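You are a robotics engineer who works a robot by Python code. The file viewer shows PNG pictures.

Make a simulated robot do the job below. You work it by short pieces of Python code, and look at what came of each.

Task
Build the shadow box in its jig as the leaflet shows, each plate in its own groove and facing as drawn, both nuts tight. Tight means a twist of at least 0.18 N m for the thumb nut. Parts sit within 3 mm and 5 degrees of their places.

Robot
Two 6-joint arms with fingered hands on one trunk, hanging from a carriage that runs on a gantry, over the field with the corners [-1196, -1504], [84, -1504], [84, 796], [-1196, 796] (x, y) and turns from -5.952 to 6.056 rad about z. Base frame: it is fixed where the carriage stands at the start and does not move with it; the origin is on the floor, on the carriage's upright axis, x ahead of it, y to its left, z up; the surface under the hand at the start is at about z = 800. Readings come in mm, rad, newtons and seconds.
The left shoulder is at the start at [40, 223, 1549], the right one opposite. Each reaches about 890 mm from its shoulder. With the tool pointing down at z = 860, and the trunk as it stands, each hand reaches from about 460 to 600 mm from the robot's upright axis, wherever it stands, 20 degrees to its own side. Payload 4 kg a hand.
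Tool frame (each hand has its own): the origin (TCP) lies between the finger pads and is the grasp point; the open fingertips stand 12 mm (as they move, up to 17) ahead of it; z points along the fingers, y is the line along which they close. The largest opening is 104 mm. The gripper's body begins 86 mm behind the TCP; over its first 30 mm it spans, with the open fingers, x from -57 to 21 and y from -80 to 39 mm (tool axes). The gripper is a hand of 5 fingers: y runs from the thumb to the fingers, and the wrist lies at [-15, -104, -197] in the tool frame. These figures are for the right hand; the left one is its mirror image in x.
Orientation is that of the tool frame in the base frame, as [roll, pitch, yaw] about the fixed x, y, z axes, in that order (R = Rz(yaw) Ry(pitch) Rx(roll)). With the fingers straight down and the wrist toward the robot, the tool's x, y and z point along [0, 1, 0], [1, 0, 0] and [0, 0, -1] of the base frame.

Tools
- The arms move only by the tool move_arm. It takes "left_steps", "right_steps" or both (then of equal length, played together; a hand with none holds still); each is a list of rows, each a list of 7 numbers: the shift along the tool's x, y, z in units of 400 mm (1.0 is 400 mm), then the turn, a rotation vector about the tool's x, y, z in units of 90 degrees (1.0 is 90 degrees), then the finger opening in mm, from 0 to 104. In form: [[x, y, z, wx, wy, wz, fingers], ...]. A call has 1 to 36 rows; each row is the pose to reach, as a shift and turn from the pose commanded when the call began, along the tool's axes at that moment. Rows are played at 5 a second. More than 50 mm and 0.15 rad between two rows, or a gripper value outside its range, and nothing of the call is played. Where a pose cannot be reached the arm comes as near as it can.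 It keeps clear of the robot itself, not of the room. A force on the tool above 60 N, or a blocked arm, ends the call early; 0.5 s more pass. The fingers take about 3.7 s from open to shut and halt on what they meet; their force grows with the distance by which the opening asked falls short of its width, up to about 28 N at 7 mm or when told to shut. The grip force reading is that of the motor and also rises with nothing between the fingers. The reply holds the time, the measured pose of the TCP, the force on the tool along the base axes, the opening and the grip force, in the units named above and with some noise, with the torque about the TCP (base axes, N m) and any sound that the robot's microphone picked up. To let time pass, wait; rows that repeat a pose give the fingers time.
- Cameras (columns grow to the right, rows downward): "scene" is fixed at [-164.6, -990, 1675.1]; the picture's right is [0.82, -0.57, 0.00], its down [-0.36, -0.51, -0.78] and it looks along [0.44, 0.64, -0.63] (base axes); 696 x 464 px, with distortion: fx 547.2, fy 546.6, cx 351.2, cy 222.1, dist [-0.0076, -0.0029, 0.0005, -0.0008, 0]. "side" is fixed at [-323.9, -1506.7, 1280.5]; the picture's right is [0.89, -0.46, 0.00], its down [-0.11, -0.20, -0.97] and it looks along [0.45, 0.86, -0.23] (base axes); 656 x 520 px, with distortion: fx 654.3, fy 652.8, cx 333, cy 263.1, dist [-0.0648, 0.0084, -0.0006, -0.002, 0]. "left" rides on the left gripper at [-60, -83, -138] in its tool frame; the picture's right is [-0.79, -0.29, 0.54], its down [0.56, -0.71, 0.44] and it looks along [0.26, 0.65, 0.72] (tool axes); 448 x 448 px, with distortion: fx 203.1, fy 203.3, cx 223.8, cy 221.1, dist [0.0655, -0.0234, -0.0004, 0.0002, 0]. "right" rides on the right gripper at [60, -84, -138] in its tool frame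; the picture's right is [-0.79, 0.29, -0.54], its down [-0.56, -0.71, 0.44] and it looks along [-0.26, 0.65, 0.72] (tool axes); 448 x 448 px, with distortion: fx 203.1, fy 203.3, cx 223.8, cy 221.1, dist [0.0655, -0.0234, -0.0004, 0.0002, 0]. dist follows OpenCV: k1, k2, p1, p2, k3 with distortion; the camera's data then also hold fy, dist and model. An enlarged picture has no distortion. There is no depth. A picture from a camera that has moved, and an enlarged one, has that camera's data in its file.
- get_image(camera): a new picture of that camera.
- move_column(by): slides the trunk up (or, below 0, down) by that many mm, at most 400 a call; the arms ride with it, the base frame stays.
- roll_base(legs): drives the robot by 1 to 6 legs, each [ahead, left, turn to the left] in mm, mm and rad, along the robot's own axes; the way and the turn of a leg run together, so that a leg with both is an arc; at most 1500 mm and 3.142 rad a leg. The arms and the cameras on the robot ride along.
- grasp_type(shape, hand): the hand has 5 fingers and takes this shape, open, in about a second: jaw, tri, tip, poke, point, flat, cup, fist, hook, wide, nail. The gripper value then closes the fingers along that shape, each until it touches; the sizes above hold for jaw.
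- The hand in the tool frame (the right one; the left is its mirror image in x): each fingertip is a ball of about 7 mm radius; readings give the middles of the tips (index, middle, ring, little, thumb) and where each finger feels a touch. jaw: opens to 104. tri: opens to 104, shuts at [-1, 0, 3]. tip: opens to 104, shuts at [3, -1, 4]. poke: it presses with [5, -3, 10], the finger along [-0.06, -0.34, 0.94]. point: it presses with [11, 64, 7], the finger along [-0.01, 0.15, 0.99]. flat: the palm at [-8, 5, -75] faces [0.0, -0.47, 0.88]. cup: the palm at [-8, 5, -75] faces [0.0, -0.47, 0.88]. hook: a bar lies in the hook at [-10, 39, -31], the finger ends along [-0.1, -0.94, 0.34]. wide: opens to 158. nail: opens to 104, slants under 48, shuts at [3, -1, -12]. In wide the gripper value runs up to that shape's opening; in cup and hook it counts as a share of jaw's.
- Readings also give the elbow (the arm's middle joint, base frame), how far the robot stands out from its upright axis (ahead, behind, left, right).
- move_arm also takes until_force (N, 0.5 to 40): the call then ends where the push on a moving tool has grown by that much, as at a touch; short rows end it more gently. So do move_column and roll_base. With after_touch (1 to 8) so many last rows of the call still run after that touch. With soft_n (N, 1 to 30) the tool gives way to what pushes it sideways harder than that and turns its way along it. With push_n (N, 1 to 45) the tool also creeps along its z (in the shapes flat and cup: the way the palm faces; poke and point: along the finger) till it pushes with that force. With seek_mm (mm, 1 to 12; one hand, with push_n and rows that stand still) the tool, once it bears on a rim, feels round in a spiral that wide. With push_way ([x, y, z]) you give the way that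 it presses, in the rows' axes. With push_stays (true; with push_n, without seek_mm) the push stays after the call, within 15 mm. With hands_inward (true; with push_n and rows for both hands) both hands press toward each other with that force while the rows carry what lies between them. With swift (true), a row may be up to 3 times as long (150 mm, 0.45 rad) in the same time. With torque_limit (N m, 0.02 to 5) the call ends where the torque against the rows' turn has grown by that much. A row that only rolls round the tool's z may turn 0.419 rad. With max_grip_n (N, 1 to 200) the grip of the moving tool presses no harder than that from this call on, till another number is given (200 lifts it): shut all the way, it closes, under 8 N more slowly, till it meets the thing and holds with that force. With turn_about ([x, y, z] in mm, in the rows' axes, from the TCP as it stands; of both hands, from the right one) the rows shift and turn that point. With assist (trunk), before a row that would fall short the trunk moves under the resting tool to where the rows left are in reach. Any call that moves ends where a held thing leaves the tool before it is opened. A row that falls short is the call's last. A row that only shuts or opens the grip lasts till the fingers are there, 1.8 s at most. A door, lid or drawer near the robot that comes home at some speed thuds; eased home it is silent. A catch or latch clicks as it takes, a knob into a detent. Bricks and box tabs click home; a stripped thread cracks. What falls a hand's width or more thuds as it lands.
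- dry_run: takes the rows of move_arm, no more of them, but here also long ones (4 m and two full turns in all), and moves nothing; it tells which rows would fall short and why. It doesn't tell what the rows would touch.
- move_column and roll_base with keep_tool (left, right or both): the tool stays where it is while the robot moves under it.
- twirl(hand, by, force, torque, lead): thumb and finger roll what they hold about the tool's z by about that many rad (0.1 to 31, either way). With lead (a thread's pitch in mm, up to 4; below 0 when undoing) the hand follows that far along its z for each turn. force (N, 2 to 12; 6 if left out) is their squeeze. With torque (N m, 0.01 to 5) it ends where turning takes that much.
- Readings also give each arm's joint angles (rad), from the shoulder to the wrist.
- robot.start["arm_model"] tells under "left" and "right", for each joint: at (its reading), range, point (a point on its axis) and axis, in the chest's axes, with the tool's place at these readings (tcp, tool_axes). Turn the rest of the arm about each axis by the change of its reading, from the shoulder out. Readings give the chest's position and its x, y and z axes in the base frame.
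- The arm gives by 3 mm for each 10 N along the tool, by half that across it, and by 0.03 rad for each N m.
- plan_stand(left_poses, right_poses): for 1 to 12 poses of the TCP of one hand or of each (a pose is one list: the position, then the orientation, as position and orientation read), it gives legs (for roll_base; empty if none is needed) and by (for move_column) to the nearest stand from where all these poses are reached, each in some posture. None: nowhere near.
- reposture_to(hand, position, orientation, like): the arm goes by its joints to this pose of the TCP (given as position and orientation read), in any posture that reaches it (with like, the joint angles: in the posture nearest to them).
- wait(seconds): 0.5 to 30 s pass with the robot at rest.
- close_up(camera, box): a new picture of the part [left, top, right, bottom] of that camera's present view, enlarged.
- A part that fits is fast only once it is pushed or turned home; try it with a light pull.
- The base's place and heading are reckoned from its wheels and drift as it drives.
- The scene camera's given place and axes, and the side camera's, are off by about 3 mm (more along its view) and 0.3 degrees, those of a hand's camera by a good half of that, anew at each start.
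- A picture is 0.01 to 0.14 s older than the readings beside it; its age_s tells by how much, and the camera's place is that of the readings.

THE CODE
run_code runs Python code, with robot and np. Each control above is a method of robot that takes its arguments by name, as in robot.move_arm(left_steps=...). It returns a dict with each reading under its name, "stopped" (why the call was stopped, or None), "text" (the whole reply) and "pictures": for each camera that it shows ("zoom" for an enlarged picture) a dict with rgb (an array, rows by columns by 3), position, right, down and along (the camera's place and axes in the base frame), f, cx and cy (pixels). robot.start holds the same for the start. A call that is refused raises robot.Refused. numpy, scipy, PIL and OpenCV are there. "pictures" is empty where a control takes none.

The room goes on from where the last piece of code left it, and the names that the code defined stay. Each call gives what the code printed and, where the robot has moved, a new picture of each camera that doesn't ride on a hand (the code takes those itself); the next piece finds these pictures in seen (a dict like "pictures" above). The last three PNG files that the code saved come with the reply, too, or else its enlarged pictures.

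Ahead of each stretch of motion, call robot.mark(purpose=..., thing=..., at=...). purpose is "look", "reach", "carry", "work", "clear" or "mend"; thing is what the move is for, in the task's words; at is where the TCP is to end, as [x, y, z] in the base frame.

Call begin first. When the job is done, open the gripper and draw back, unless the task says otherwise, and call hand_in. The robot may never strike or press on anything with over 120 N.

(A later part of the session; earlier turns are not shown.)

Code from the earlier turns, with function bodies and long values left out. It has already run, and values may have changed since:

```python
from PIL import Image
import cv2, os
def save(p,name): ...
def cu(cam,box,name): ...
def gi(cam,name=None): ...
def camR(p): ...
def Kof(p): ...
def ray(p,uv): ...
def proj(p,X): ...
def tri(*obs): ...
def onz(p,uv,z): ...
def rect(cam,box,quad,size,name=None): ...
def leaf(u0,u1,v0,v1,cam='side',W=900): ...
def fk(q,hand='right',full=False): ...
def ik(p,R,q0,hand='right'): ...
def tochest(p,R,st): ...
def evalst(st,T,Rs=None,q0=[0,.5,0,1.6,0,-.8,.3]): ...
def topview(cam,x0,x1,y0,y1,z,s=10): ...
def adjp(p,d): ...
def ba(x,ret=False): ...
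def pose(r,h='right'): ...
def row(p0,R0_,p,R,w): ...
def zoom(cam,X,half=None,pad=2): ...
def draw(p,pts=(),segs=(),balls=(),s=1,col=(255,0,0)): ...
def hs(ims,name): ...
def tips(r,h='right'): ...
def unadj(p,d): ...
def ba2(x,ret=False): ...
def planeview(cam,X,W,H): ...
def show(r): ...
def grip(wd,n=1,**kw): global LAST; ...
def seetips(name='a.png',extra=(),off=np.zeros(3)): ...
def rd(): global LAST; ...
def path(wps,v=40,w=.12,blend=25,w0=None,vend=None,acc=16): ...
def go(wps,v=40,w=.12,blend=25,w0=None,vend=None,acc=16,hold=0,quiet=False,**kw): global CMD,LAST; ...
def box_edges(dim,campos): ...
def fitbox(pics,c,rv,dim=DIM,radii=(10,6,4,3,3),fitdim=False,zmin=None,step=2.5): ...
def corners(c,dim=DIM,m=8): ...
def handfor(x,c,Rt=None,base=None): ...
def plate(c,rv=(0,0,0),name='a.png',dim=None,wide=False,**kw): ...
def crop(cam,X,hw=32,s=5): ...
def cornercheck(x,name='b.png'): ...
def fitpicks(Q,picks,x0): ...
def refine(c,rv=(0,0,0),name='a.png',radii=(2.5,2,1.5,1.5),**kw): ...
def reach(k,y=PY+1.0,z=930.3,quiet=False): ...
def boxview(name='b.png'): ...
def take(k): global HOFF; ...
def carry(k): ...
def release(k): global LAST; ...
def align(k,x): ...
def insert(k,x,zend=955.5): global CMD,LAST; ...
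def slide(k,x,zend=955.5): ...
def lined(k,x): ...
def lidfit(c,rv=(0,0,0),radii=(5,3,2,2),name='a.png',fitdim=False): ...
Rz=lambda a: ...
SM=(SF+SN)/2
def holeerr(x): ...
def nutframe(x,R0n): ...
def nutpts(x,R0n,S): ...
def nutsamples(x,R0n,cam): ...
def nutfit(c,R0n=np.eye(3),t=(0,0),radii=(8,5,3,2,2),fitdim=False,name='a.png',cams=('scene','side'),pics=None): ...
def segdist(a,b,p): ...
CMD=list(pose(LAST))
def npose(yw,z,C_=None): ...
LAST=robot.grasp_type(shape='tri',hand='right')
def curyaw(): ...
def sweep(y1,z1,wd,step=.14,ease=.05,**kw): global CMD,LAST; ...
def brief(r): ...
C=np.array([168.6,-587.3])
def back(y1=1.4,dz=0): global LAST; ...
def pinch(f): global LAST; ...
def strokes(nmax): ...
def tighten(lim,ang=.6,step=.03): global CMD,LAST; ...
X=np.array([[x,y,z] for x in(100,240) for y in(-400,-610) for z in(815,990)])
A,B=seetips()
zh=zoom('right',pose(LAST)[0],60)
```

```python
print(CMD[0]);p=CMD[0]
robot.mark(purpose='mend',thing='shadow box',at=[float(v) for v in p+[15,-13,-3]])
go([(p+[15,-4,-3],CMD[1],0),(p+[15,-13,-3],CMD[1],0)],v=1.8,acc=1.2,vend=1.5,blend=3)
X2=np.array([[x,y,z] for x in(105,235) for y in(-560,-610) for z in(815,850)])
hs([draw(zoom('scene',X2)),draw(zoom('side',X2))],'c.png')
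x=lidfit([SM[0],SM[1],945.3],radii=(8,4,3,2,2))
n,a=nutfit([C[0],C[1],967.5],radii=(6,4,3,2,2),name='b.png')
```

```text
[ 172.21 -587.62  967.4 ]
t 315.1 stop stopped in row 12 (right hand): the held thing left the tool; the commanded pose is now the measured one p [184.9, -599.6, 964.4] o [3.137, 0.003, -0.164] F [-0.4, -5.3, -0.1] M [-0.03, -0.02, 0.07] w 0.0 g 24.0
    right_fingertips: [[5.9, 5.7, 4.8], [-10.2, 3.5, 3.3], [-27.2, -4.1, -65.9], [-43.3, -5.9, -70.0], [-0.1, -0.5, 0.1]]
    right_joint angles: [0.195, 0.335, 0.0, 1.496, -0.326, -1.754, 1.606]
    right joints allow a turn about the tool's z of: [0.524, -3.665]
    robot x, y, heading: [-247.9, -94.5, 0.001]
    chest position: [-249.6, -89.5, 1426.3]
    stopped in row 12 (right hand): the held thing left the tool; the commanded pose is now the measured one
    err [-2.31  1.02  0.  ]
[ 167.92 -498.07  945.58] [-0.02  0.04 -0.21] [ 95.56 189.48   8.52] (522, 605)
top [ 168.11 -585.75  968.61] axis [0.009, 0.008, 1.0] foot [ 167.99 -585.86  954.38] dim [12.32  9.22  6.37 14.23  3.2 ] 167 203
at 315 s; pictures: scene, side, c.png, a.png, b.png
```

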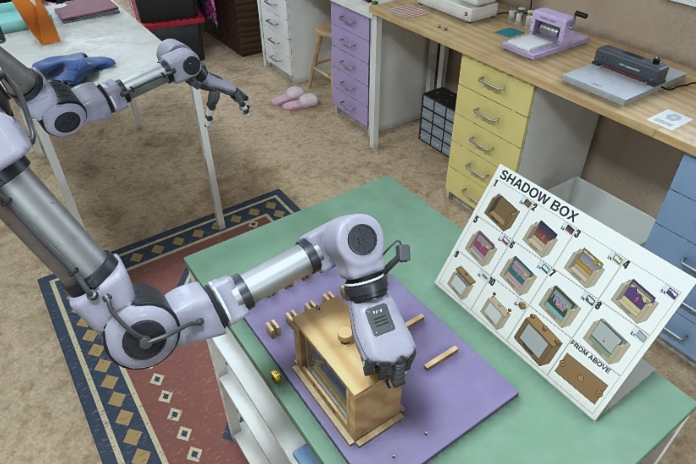

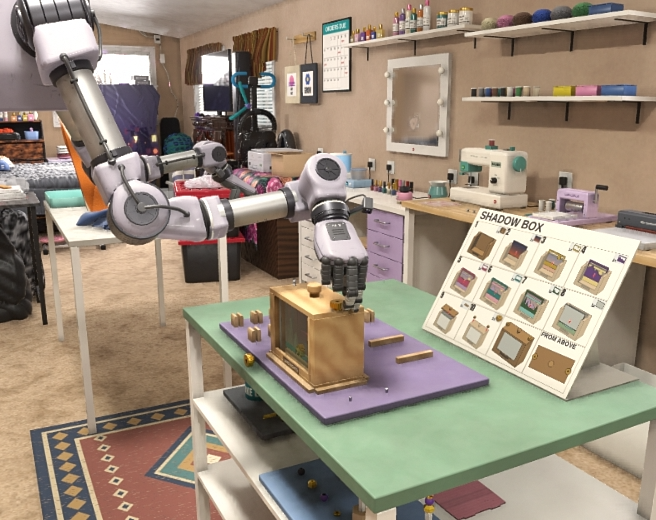

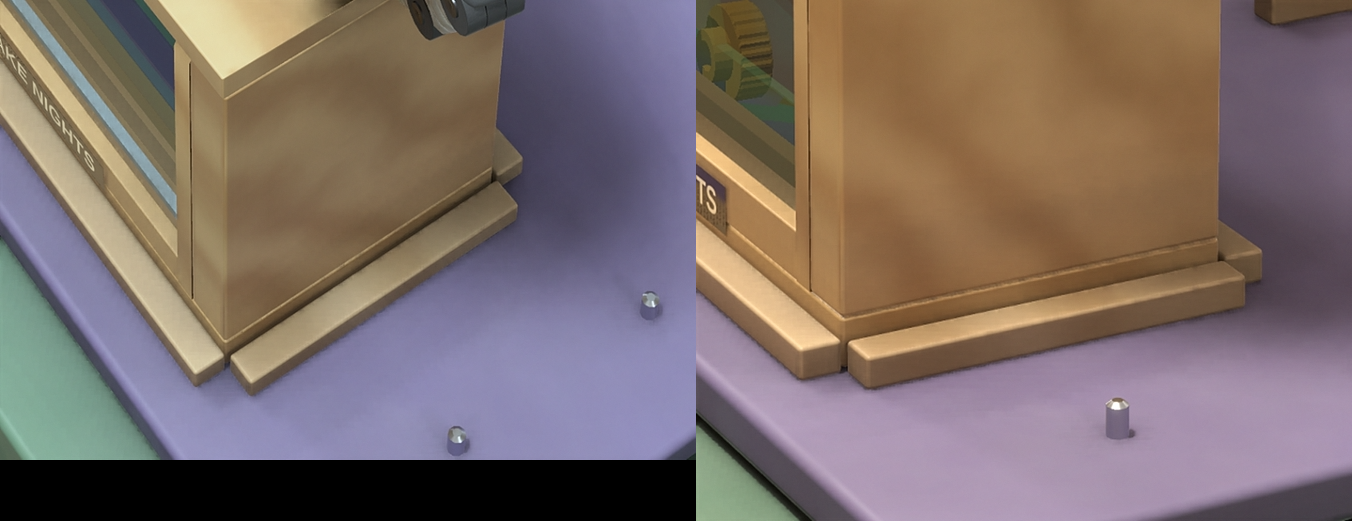

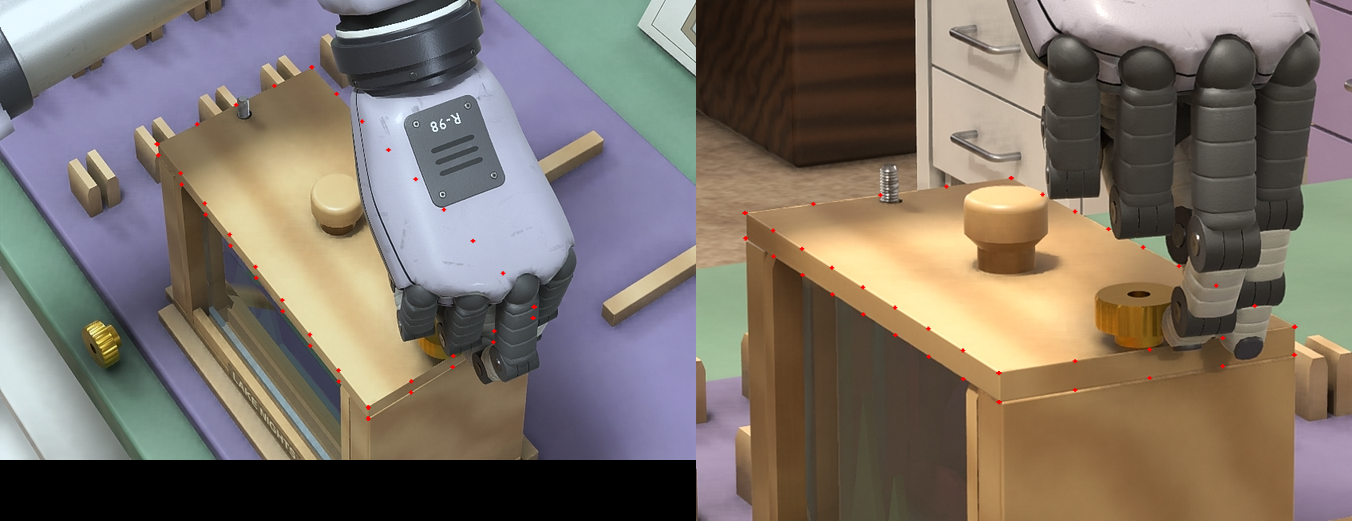

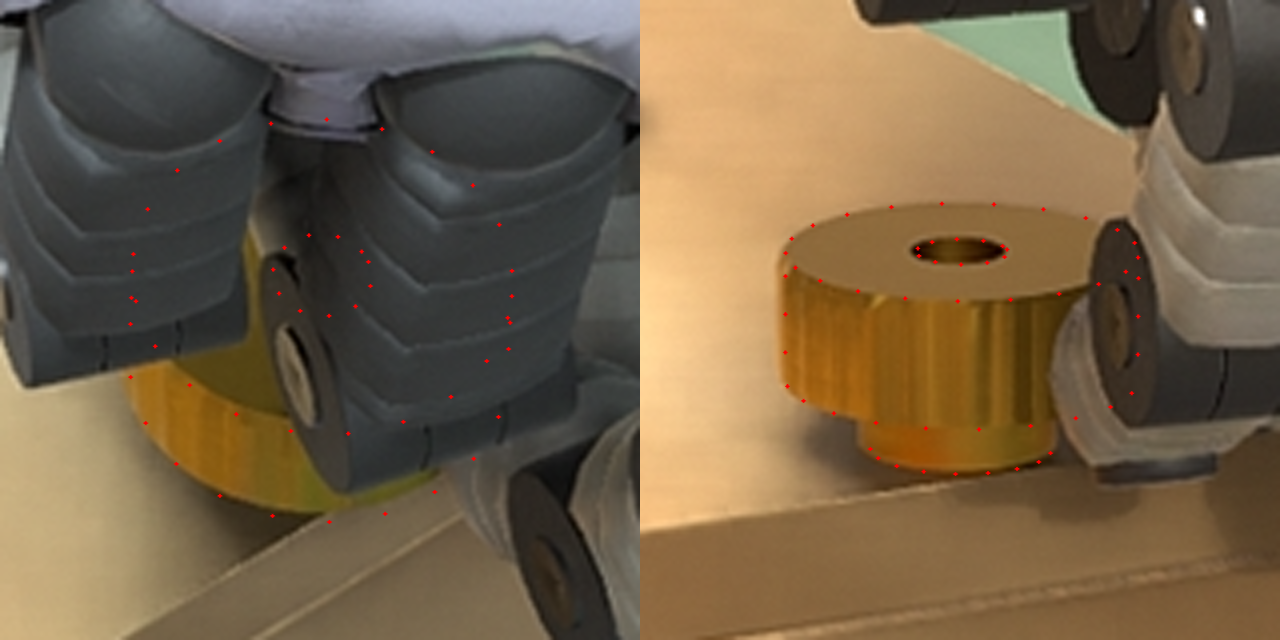

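```python
C=np.array([168.2,-586.5]);TC=np.array([-1.4,-1.2,0])
robot.mark(purpose='mend',thing='thumb nut',at=[float(v) for v in npose(.3,966.3)[0]])
p=CMD[0];R=CMD[1]
go([(p+[3,-7,1],R,0),(p+[3,-7,24],R,14),(*npose(.3,988),38)],w0=0,v=16,w=.14,blend=5,vend=6,acc=6)
x=lidfit([SM[0],SM[1],945.3],radii=(8,4,3,2,2),name='c.png')
n,a=nutfit([C[0],C[1],967.5],radii=(6,4,3,2,2),name='b.png')
A,B=seetips(extra=[n[:3]])
```

```text
t 319.4 stop None p [169.4, -582.8, 987.4] o [3.135, 0.001, 1.874] F [-0.3, -0.4, -0.7] M [0.0, 0.03, 0.0] w 36.9 g 0.1
    right_fingertips: [[8.9, 26.2, 3.4], [-10.3, 25.8, 4.5], [-26.3, -6.9, -54.7], [-41.3, -9.7, -61.7], [-0.4, -27.7, 3.0]]
    right_joint angles: [-0.374, 1.11, 0.0, 1.862, 1.061, -0.688, -0.051]
    right joints allow a turn about the tool's z of: [2.269, -1.571]
    robot x, y, heading: [-247.9, -94.5, 0.001]
    chest position: [-249.6, -89.0, 1426.3]
    err [ 0.47  2.01 -0.6 ]
[ 167.97 -498.89  945.36] [ 0.21  0.03 -0.14] [ 95.56 189.48   8.52] (486, 572)
top [ 168.34 -585.22  967.76] axis [0.007, 0.02, 1.0] foot [ 168.24 -585.51  953.52] dim [12.32  9.22  6.37 14.23  3.2 ] 255 296
at 319 s; pictures: scene, side, c.png, b.png, a.png
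```

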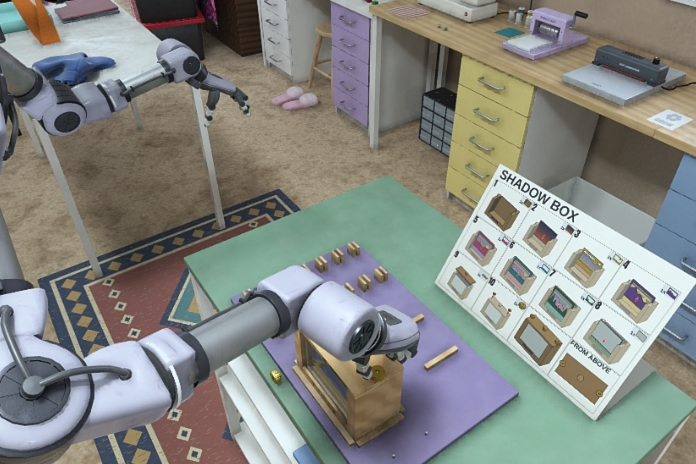

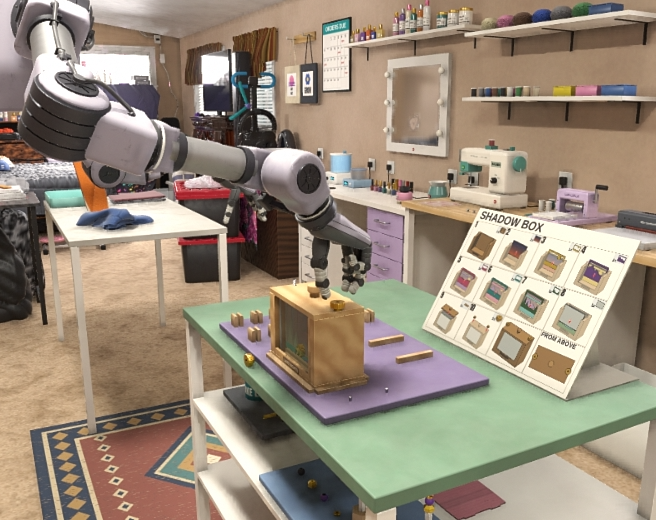

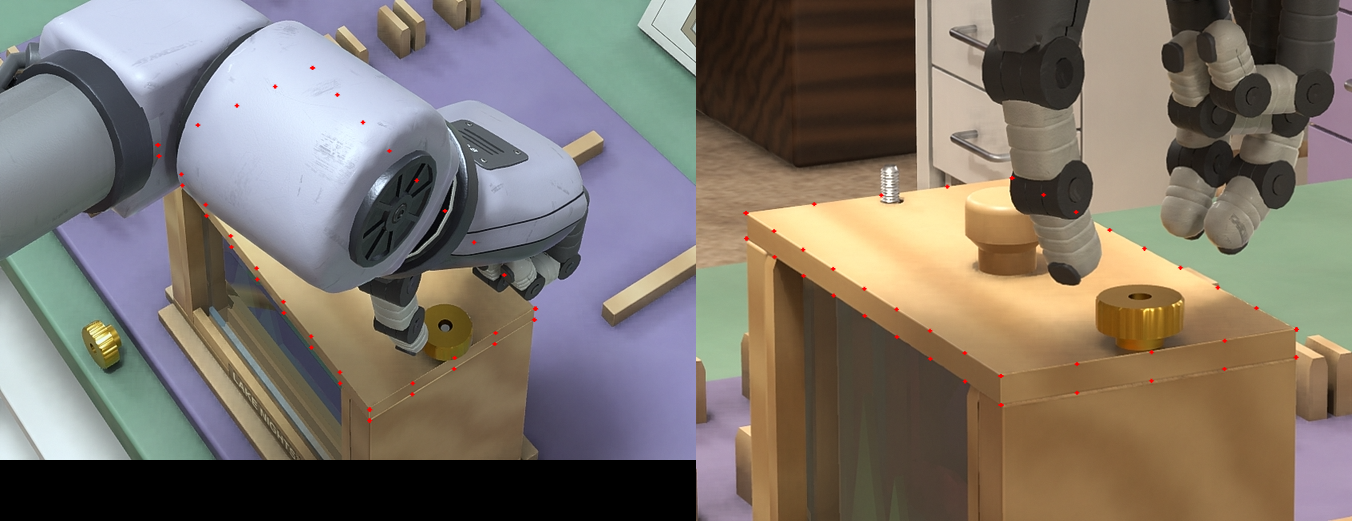

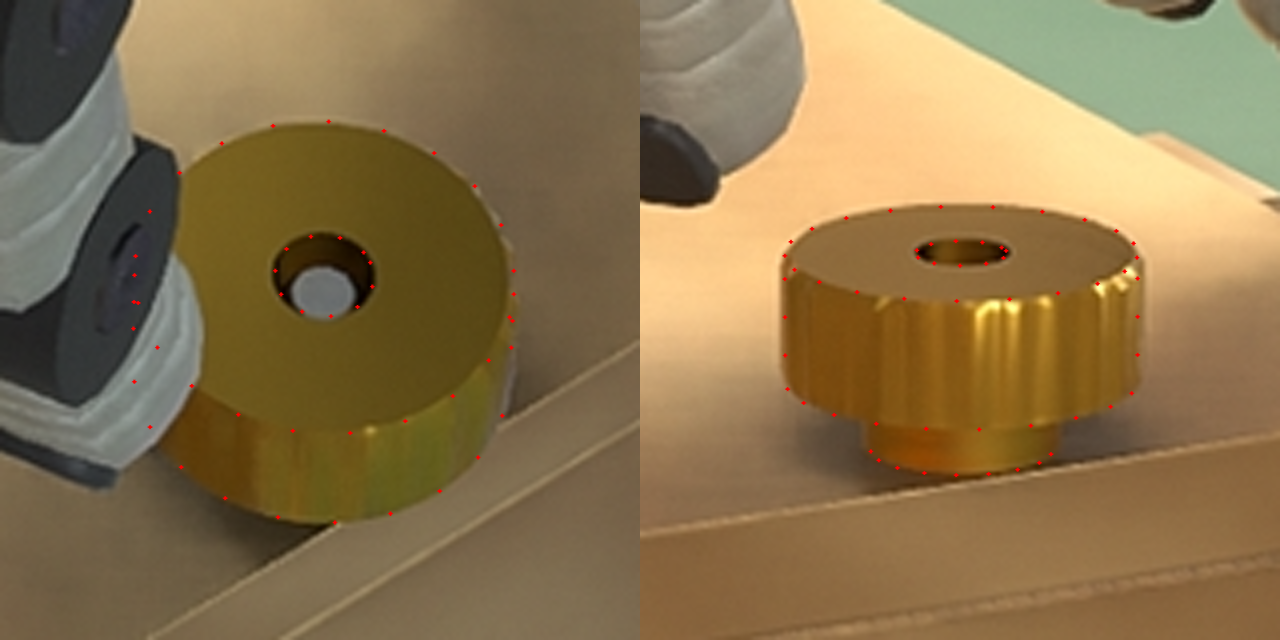

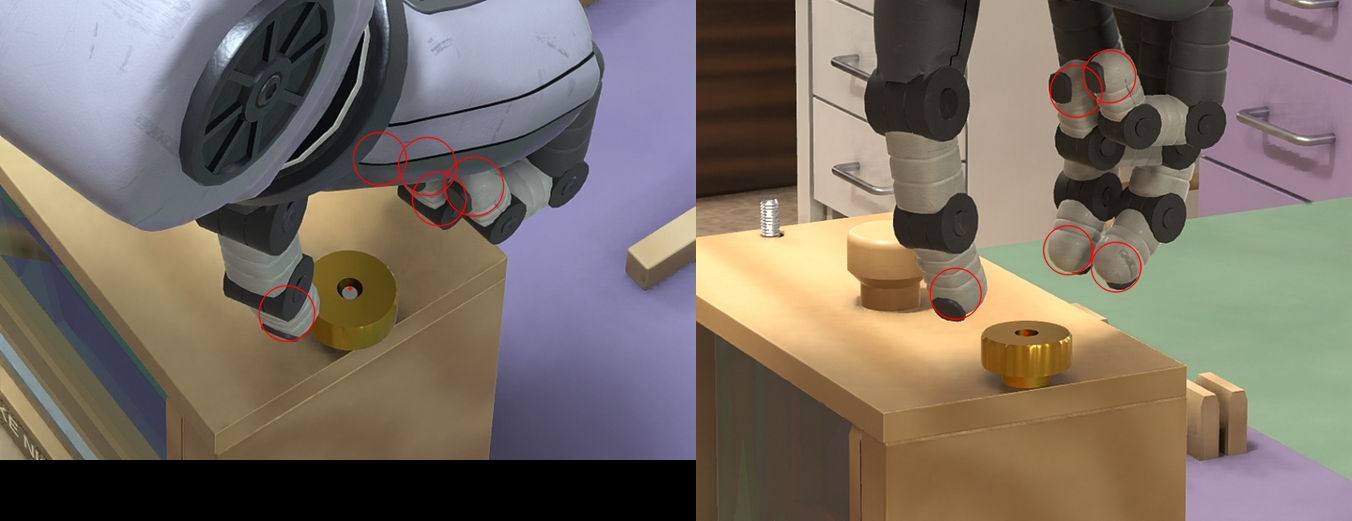

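```python
CMD[0]=CMD[0]+[.3,1.5,-.3];C=np.array([168.3,-585.5]);TC=np.array([-1.0,-1.0,0])
go([(*npose(.3,966.7),32)],w0=38,v=8,vend=3,acc=5)
robot.mark(purpose='work',thing='thumb nut',at=[float(v) for v in npose(0,966.5)[0]])
grip(14,1,max_grip_n=22)
n,a=nutfit([C[0],C[1],967.5],radii=(6,4,3,2,2),name='b.png')
p,R=pose(LAST);print('nut in tool',R.T@(n[:3]-p))
```

```text
t 320.7 stop None p [169.2, -583.7, 966.2] o [3.138, -0.001, 1.871] F [-0.4, 0.0, 0.4] M [0.03, -0.01, -0.01] w 31.8 g 0.1
    right_fingertips: [[7.9, 22.7, 4.4], [-9.2, 22.7, 4.4], [-26.7, -7.0, -56.2], [-41.3, -9.7, -61.7], [-0.1, -24.7, 2.7]]
    right_joint angles: [-0.323, 1.014, 0.0, 1.81, 1.045, -0.733, -0.136]
    right joints allow a turn about the tool's z of: [2.443, -1.571]
    robot x, y, heading: [-247.9, -94.5, 0.001]
    chest position: [-249.2, -91.2, 1426.8]
    err [ 0.24  0.55 -0.5 ]
t 322.2 stop None p [167.3, -583.1, 966.1] o [3.14, -0.002, 1.871] F [-1.6, 0.2, 0.5] M [0.04, 0.01, 0.04] w 18.1 g 18.5
    right_mean force: [-0.76, 0.43, -0.14]
    right_fingertips: [[7.2, 14.4, 2.7], [-9.9, 15.2, 3.7], [-26.9, -7.0, -61.5], [-42.0, -10.5, -65.8], [0.3, -15.8, 3.6]]
    right_touch: [[3.8, 11.5, 2.6], [-8.8, 11.1, 4.4], -, -, [-0.8, -12.9, 2.9]]
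    right_joint angles: [-0.325, 1.014, 0.0, 1.81, 1.045, -0.731, -0.136]
    right joints allow a turn about the tool's z of: [2.443, -1.571]
    robot x, y, heading: [-247.9, -94.5, 0.001]
    chest position: [-249.5, -91.0, 1426.8]
top [ 168.43 -585.25  967.66] axis [0.015, 0.015, 1.0] foot [ 168.21 -585.47  953.43] dim [12.32  9.22  6.37 14.23  3.2 ] 217 254
nut in tool [-2.39  0.44 -1.56]
at 322 s; pictures: scene, side, b.png
```

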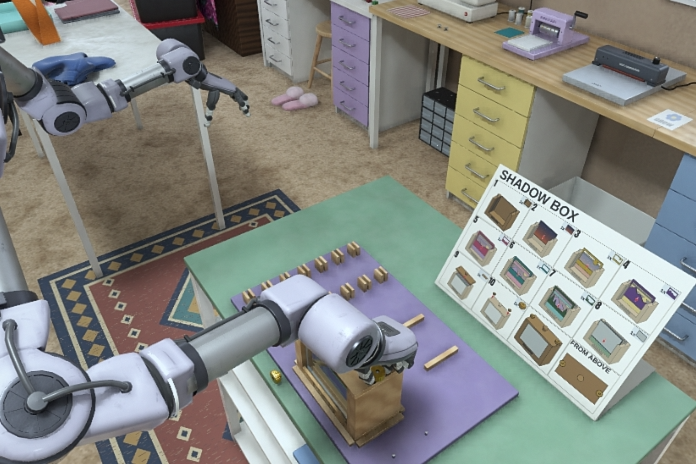

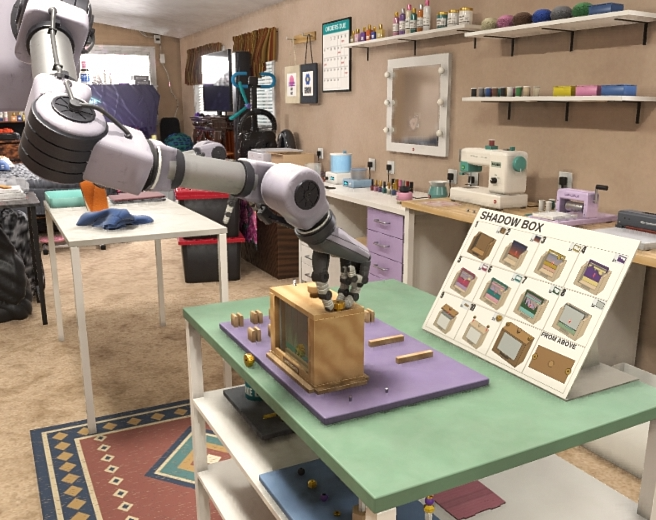

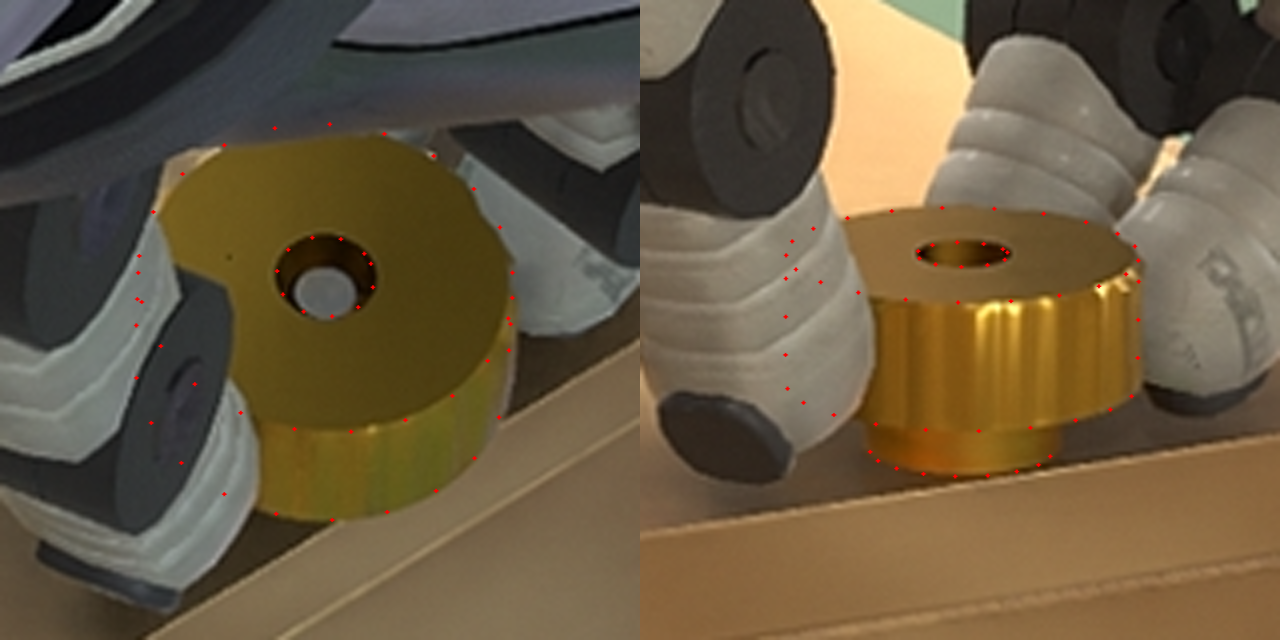

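```python
def turn(ang,wd,lim,cc=(-1.8,-.5,0),step=.03,shift=(0,0,0)):
    global LAST,CMD
    cc=np.array(cc,float);p0,R0_=CMD;c0=p0+R0_@cc;rows=[];k=int(round(ang/step))
    for i in range(1,k+1):
        R=Rz(-ang*i/k)@R0_;p=c0-R@cc+np.array(shift)*i/k;rows.append(row(p0,R0_,p,R,wd))
    LAST=robot.move_arm(right_steps=rows,torque_limit=lim);brief(LAST);print('   touch',LAST.get('right_touch'))
    CMD=list(pose(LAST)) if LAST['stopped'] else [p,R]
turn(.21,14,.22)
n,a=nutfit([C[0],C[1],967.5],radii=(6,4,3,2,2),name='b.png')
p,R=pose(LAST);print('nut in tool',R.T@(n[:3]-p))
```

```text
t 324.2 None [167.7, -584.5, 965.4] yaw 0.09 F [-2.1, 0.7, -0.6] M [0.01, 0.01, 0.11] w 19.0 g 19.3 [[6.8, 15.1, 3.1], [-9.9, 15.2, 3.7], [-2.2, -16.9, 3.0]] []
   touch [[5.1, 10.5, 2.8], [-6.3, 12.2, 3.6], None, None, [-1.9, -12.4, 3.0]]
top [ 169.3  -585.72  967.67] axis [0.016, 0.012, 1.0] foot [ 169.08 -585.89  953.44] dim [12.32  9.22  6.37 14.23  3.2 ] 215 252
nut in tool [-1.35  1.49 -2.27]
at 324 s; pictures: scene, side, b.png
```

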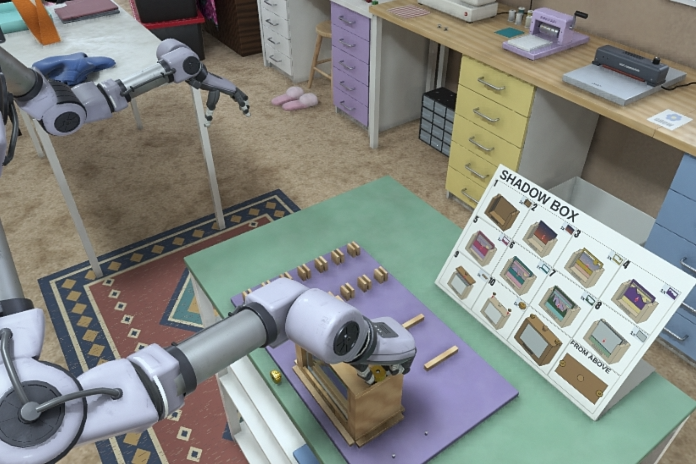

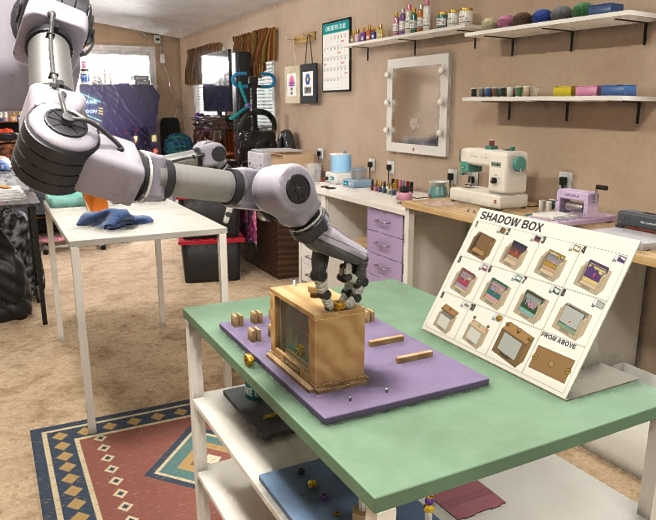

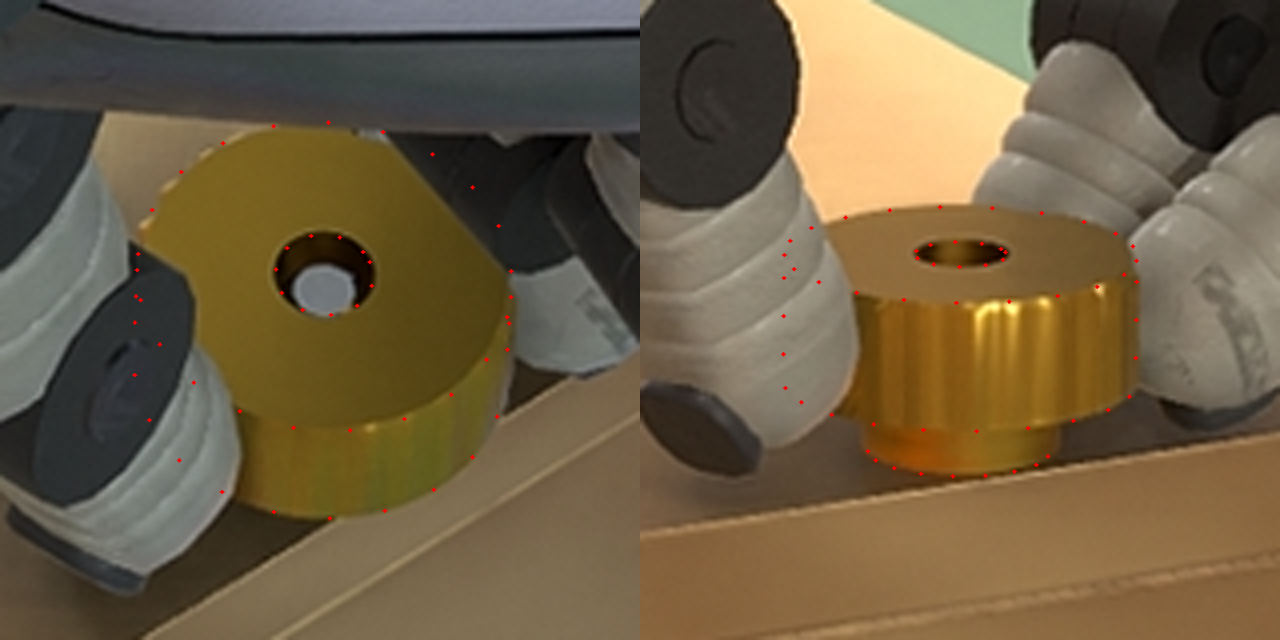

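```python
turn(.15,14,.16,cc=(-1.6,0,0),shift=(-.7,.2,0))
n,a=nutfit([C[0],C[1],967.5],radii=(6,4,3,2,2),name='b.png')
p,R=pose(LAST);print('nut in tool',R.T@(n[:3]-p))
```

```text
t 325.7 None [167.7, -584.1, 965.5] yaw -0.06 F [-0.1, 1.7, -0.5] M [0.02, -0.01, 0.15] w 17.4 g 15.7 [[6.8, 15.1, 3.1], [-10.3, 16.2, 4.6], [-1.0, -17.7, 2.9]] []
   touch [[3.6, 10.5, 3.2], [-8.2, 11.4, 4.0], None, None, [-1.2, -11.4, 3.1]]
top [ 169.26 -585.65  967.65] axis [0.019, 0.009, 1.0] foot [ 168.99 -585.78  953.42] dim [12.32  9.22  6.37 14.23  3.2 ] 211 260
nut in tool [-1.45  1.65 -2.15]
at 326 s; pictures: scene, side, b.png
```

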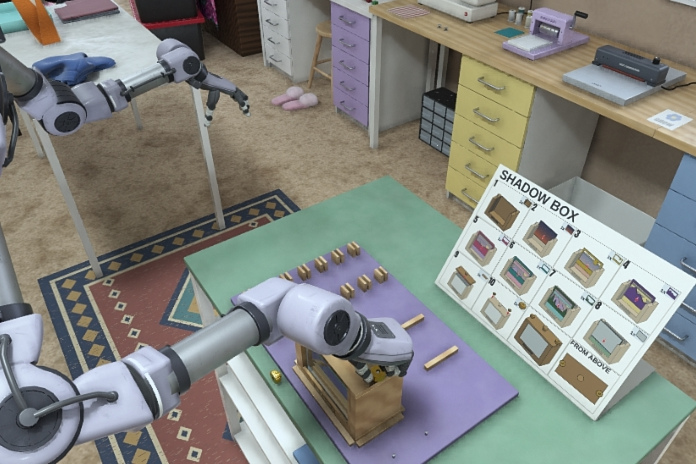

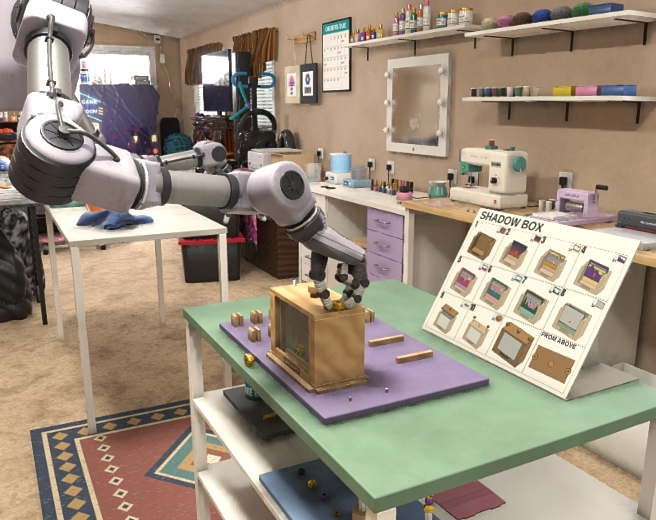

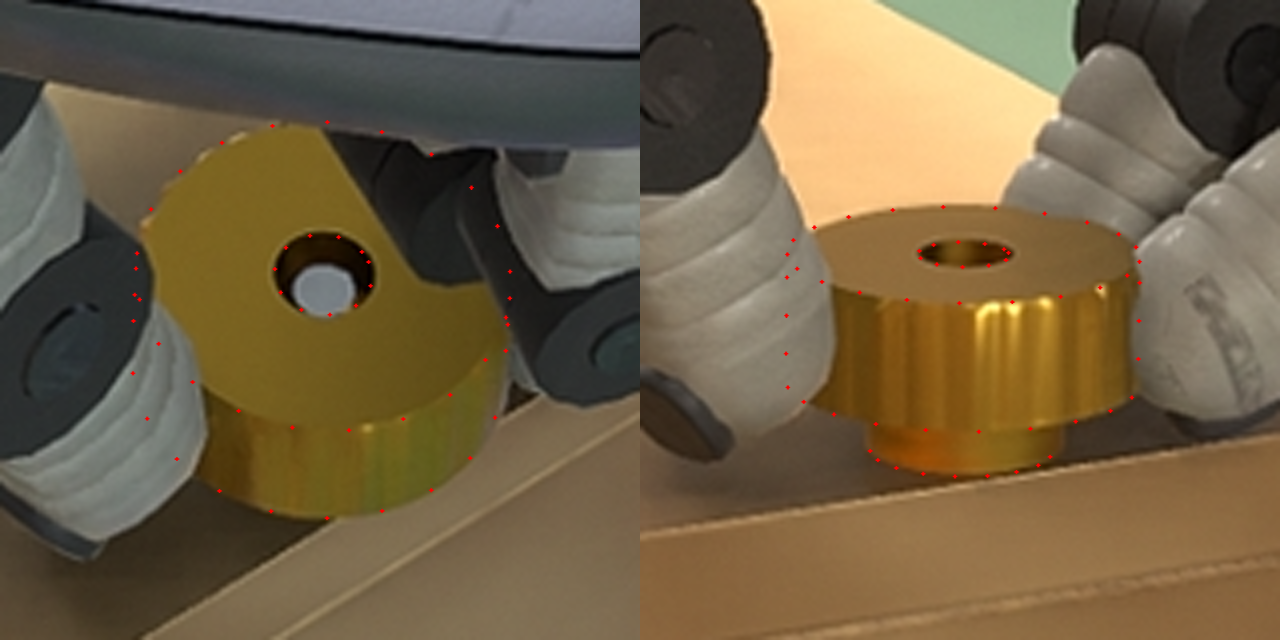

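```python
def knurl(c):
    """unrolled rim as the side camera sees it"""
    z=zoom('side',c,55);vd=z['position']-c;a0=np.arctan2(vd[1],vd[0])
    aa=a0+np.linspace(-1.1,1.1,660);hh=np.linspace(1,-10,110)
    Aa,Hh=np.meshgrid(aa,hh);Xs=np.c_[c[0]+12.2*np.cos(Aa.ravel()),c[1]+12.2*np.sin(Aa.ravel()),c[2]+Hh.ravel()]
    uv=proj(z,Xs).reshape(110,660,2).astype(np.float32)
    return cv2.remap(np.asarray(z['rgb']).astype(np.uint8),uv[...,0],uv[...,1],cv2.INTER_CUBIC)
KS=[knurl(n[:3])]
grip(12,2,max_grip_n=200)
n,a=nutfit([C[0],C[1],967.5],radii=(6,4,3,2,2),name='b.png')
p,R=pose(LAST);print('nut in tool',R.T@(n[:3]-p))
```

```text
t 326.6 stop None p [167.3, -584.3, 965.3] o [3.138, -0.005, 1.518] F [0.2, 1.7, -0.2] M [0.03, -0.02, 0.14] w 16.8 g 20.5
    right_mean force: [0.3, 1.15, -0.01]
    right_fingertips: [[6.8, 15.1, 3.1], [-10.3, 16.2, 4.6], [-27.2, -4.0, -65.6], [-43.6, -6.9, -71.5], [-1.6, -16.1, 1.9]]
    right_touch: [[5.1, 11.3, 3.3], [-8.5, 12.5, 4.7], -, -, [-0.8, -9.8, 1.4]]
    right_joint angles: [-0.347, 0.904, 0.0, 1.868, 0.606, -0.799, 0.407]
    right joints allow a turn about the tool's z of: [2.094, -1.92]
    robot x, y, heading: [-247.9, -94.5, 0.001]
    chest position: [-249.2, -91.1, 1426.8]
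top [ 169.31 -585.66  967.62] axis [0.018, 0.01, 1.0] foot [ 169.05 -585.79  953.39] dim [12.32  9.22  6.37 14.23  3.2 ] 214 248
nut in tool [-1.24  2.09 -2.32]
at 327 s; pictures: scene, side, b.png
```

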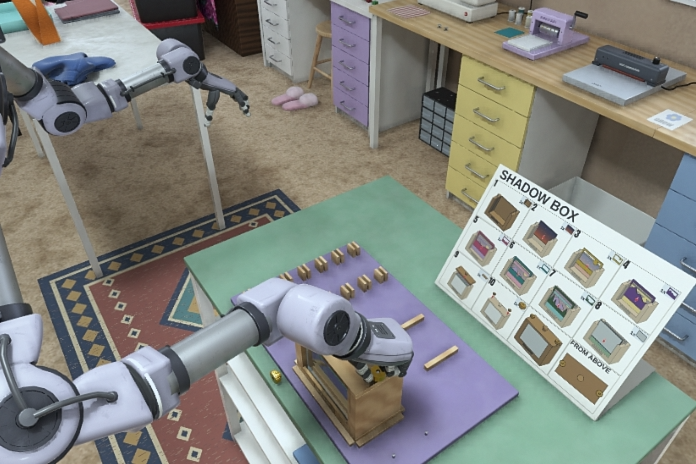

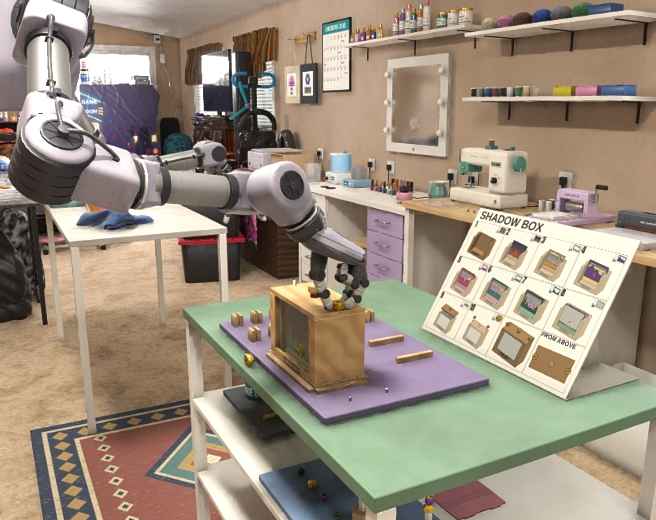

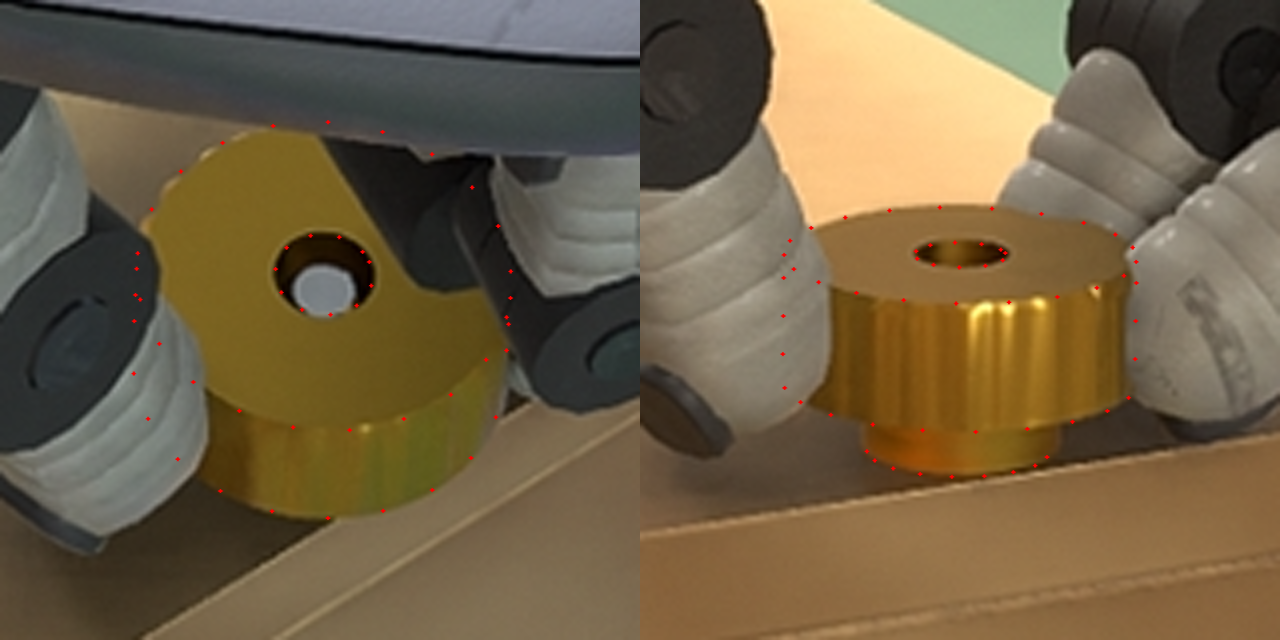

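```python
grip(8,1)
turn(.12,8,.15,cc=(-1.6,0,0),shift=(0,.3,0))
n,a=nutfit([C[0],C[1],967.5],radii=(6,4,3,2,2),name='b.png')
p,R=pose(LAST);print('nut in tool',R.T@(n[:3]-p))
KS.append(knurl(n[:3]));Image.fromarray(np.vstack(KS)).save('c.png')
```

```text
t 327.1 stop None p [167.2, -584.3, 965.3] o [3.138, -0.005, 1.518] F [0.9, 1.6, 0.7] M [0.0, -0.04, 0.16] w 16.7 g 27.5
    right_mean force: [0.49, 0.71, -0.1]
    right_fingertips: [[6.8, 15.1, 3.1], [-10.3, 16.2, 4.6], [-27.2, -4.0, -65.6], [-43.6, -6.9, -71.5], [-1.6, -16.1, 1.9]]
    right_touch: [[5.1, 10.5, 2.7], [-7.7, 12.8, 4.4], -, -, [0.3, -10.6, 1.3]]
    right_joint angles: [-0.347, 0.904, 0.0, 1.868, 0.606, -0.799, 0.407]
    right joints allow a turn about the tool's z of: [2.094, -1.92]
    robot x, y, heading: [-247.9, -94.5, 0.001]
    chest position: [-249.2, -91.1, 1426.8]
t 328.7 None [169.2, -582.8, 965.9] yaw -0.17 F [-2.1, -0.8, -0.3] M [-0.01, 0.01, 0.18] w 15.7 g 27.6 [[8.0, 13.7, 1.9], [-9.8, 14.6, 3.8], [-0.4, -16.8, 2.5]] []
   touch [[4.6, 9.8, 2.7], [-8.2, 12.9, 4.2], None, None, [-1.0, -11.6, 3.3]]
top [ 168.59 -585.82  967.69] axis [0.021, 0.006, 1.0] foot [ 168.3  -585.91  953.46] dim [12.32  9.22  6.37 14.23  3.2 ] 206 233
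nut in tool [-3.07 -0.07 -1.82]
at 329 s; pictures: scene, side, b.png, c.png
```

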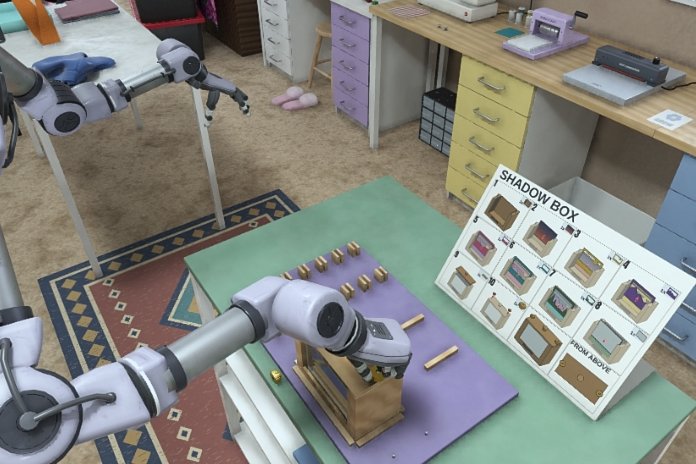

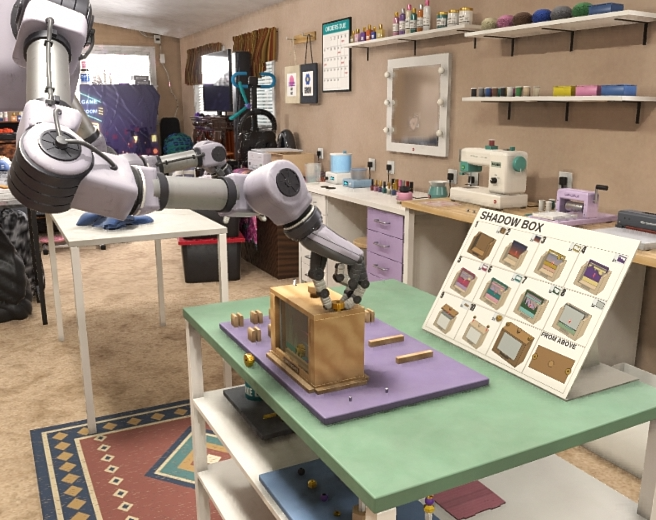

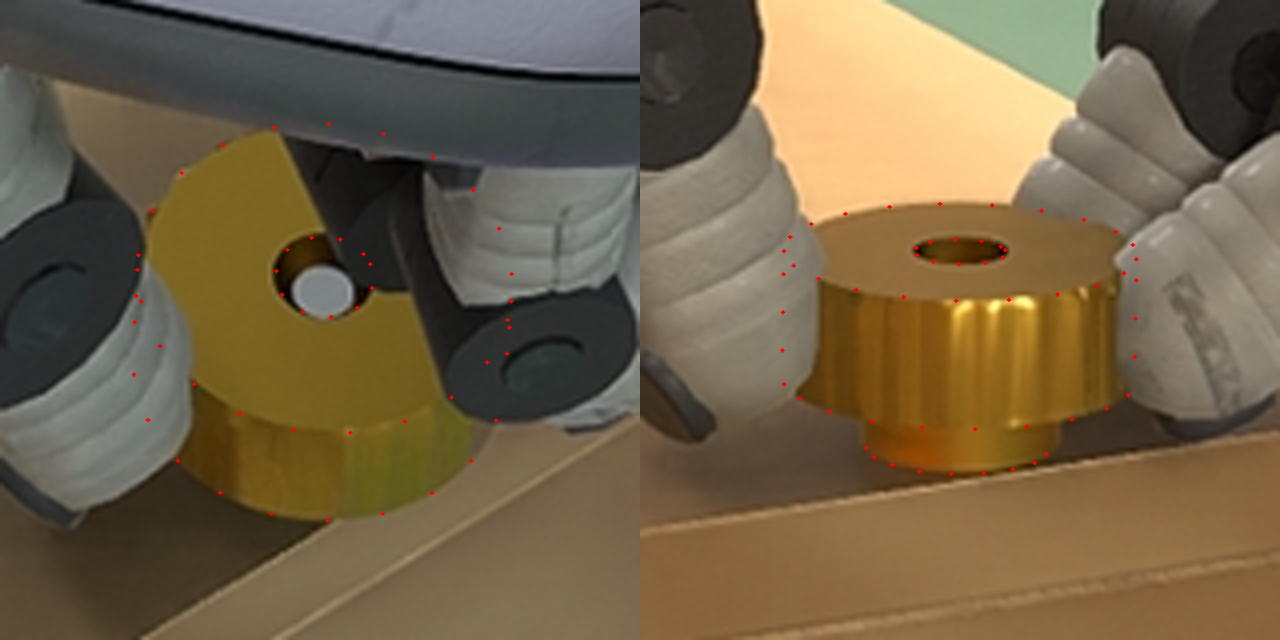

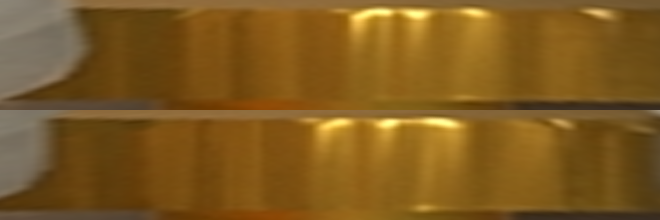

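```python
def twist(k=4):
    global LAST
    Ms=[LAST['right_moment'][2]]
    for i in range(k):
        LAST=robot.wait(seconds=.5);Ms.append(LAST['right_moment'][2])
    print('twist',Ms,round(float(np.mean(Ms)),3),'F',LAST['right_mean force']);return np.mean(Ms)
def look():
    global n,a
    n,a=nutfit([C[0],C[1],967.5],radii=(6,4,3,2,2),name='b.png')
    p,R=pose(LAST);print('nut in tool',R.T@(n[:3]-p))
    KS.append(knurl(n[:3]));Image.fromarray(np.vstack(KS[-5:])).save('c.png')
turn(.15,8,.15,cc=(-2,0,0),shift=(-.6,-.6,0))
twist(2);look()
```

```text
t 330.0 None [168.5, -584.1, 965.9] yaw -0.32 F [-1.8, 1.2, 0.0] M [0.0, 0.02, 0.24] w 15.6 g 27.7 [[8.0, 13.7, 1.9], [-9.8, 14.6, 3.8], [-0.4, -16.8, 2.5]] []
   touch [[3.6, 10.9, 3.3], [-8.3, 12.1, 4.3], None, None, [-0.1, -11.8, 2.5]]
twist [0.24, 0.25, 0.26] 0.25 F [-1.08, 0.87, -0.58]
top [ 168.57 -586.5   967.66] axis [0.019, 0.008, 1.0] foot [ 168.3  -586.61  953.43] dim [12.32  9.22  6.37 14.23  3.2 ] 187 211
nut in tool [-2.16  0.79 -1.77]
at 331 s; pictures: scene, side, b.png, c.png
```

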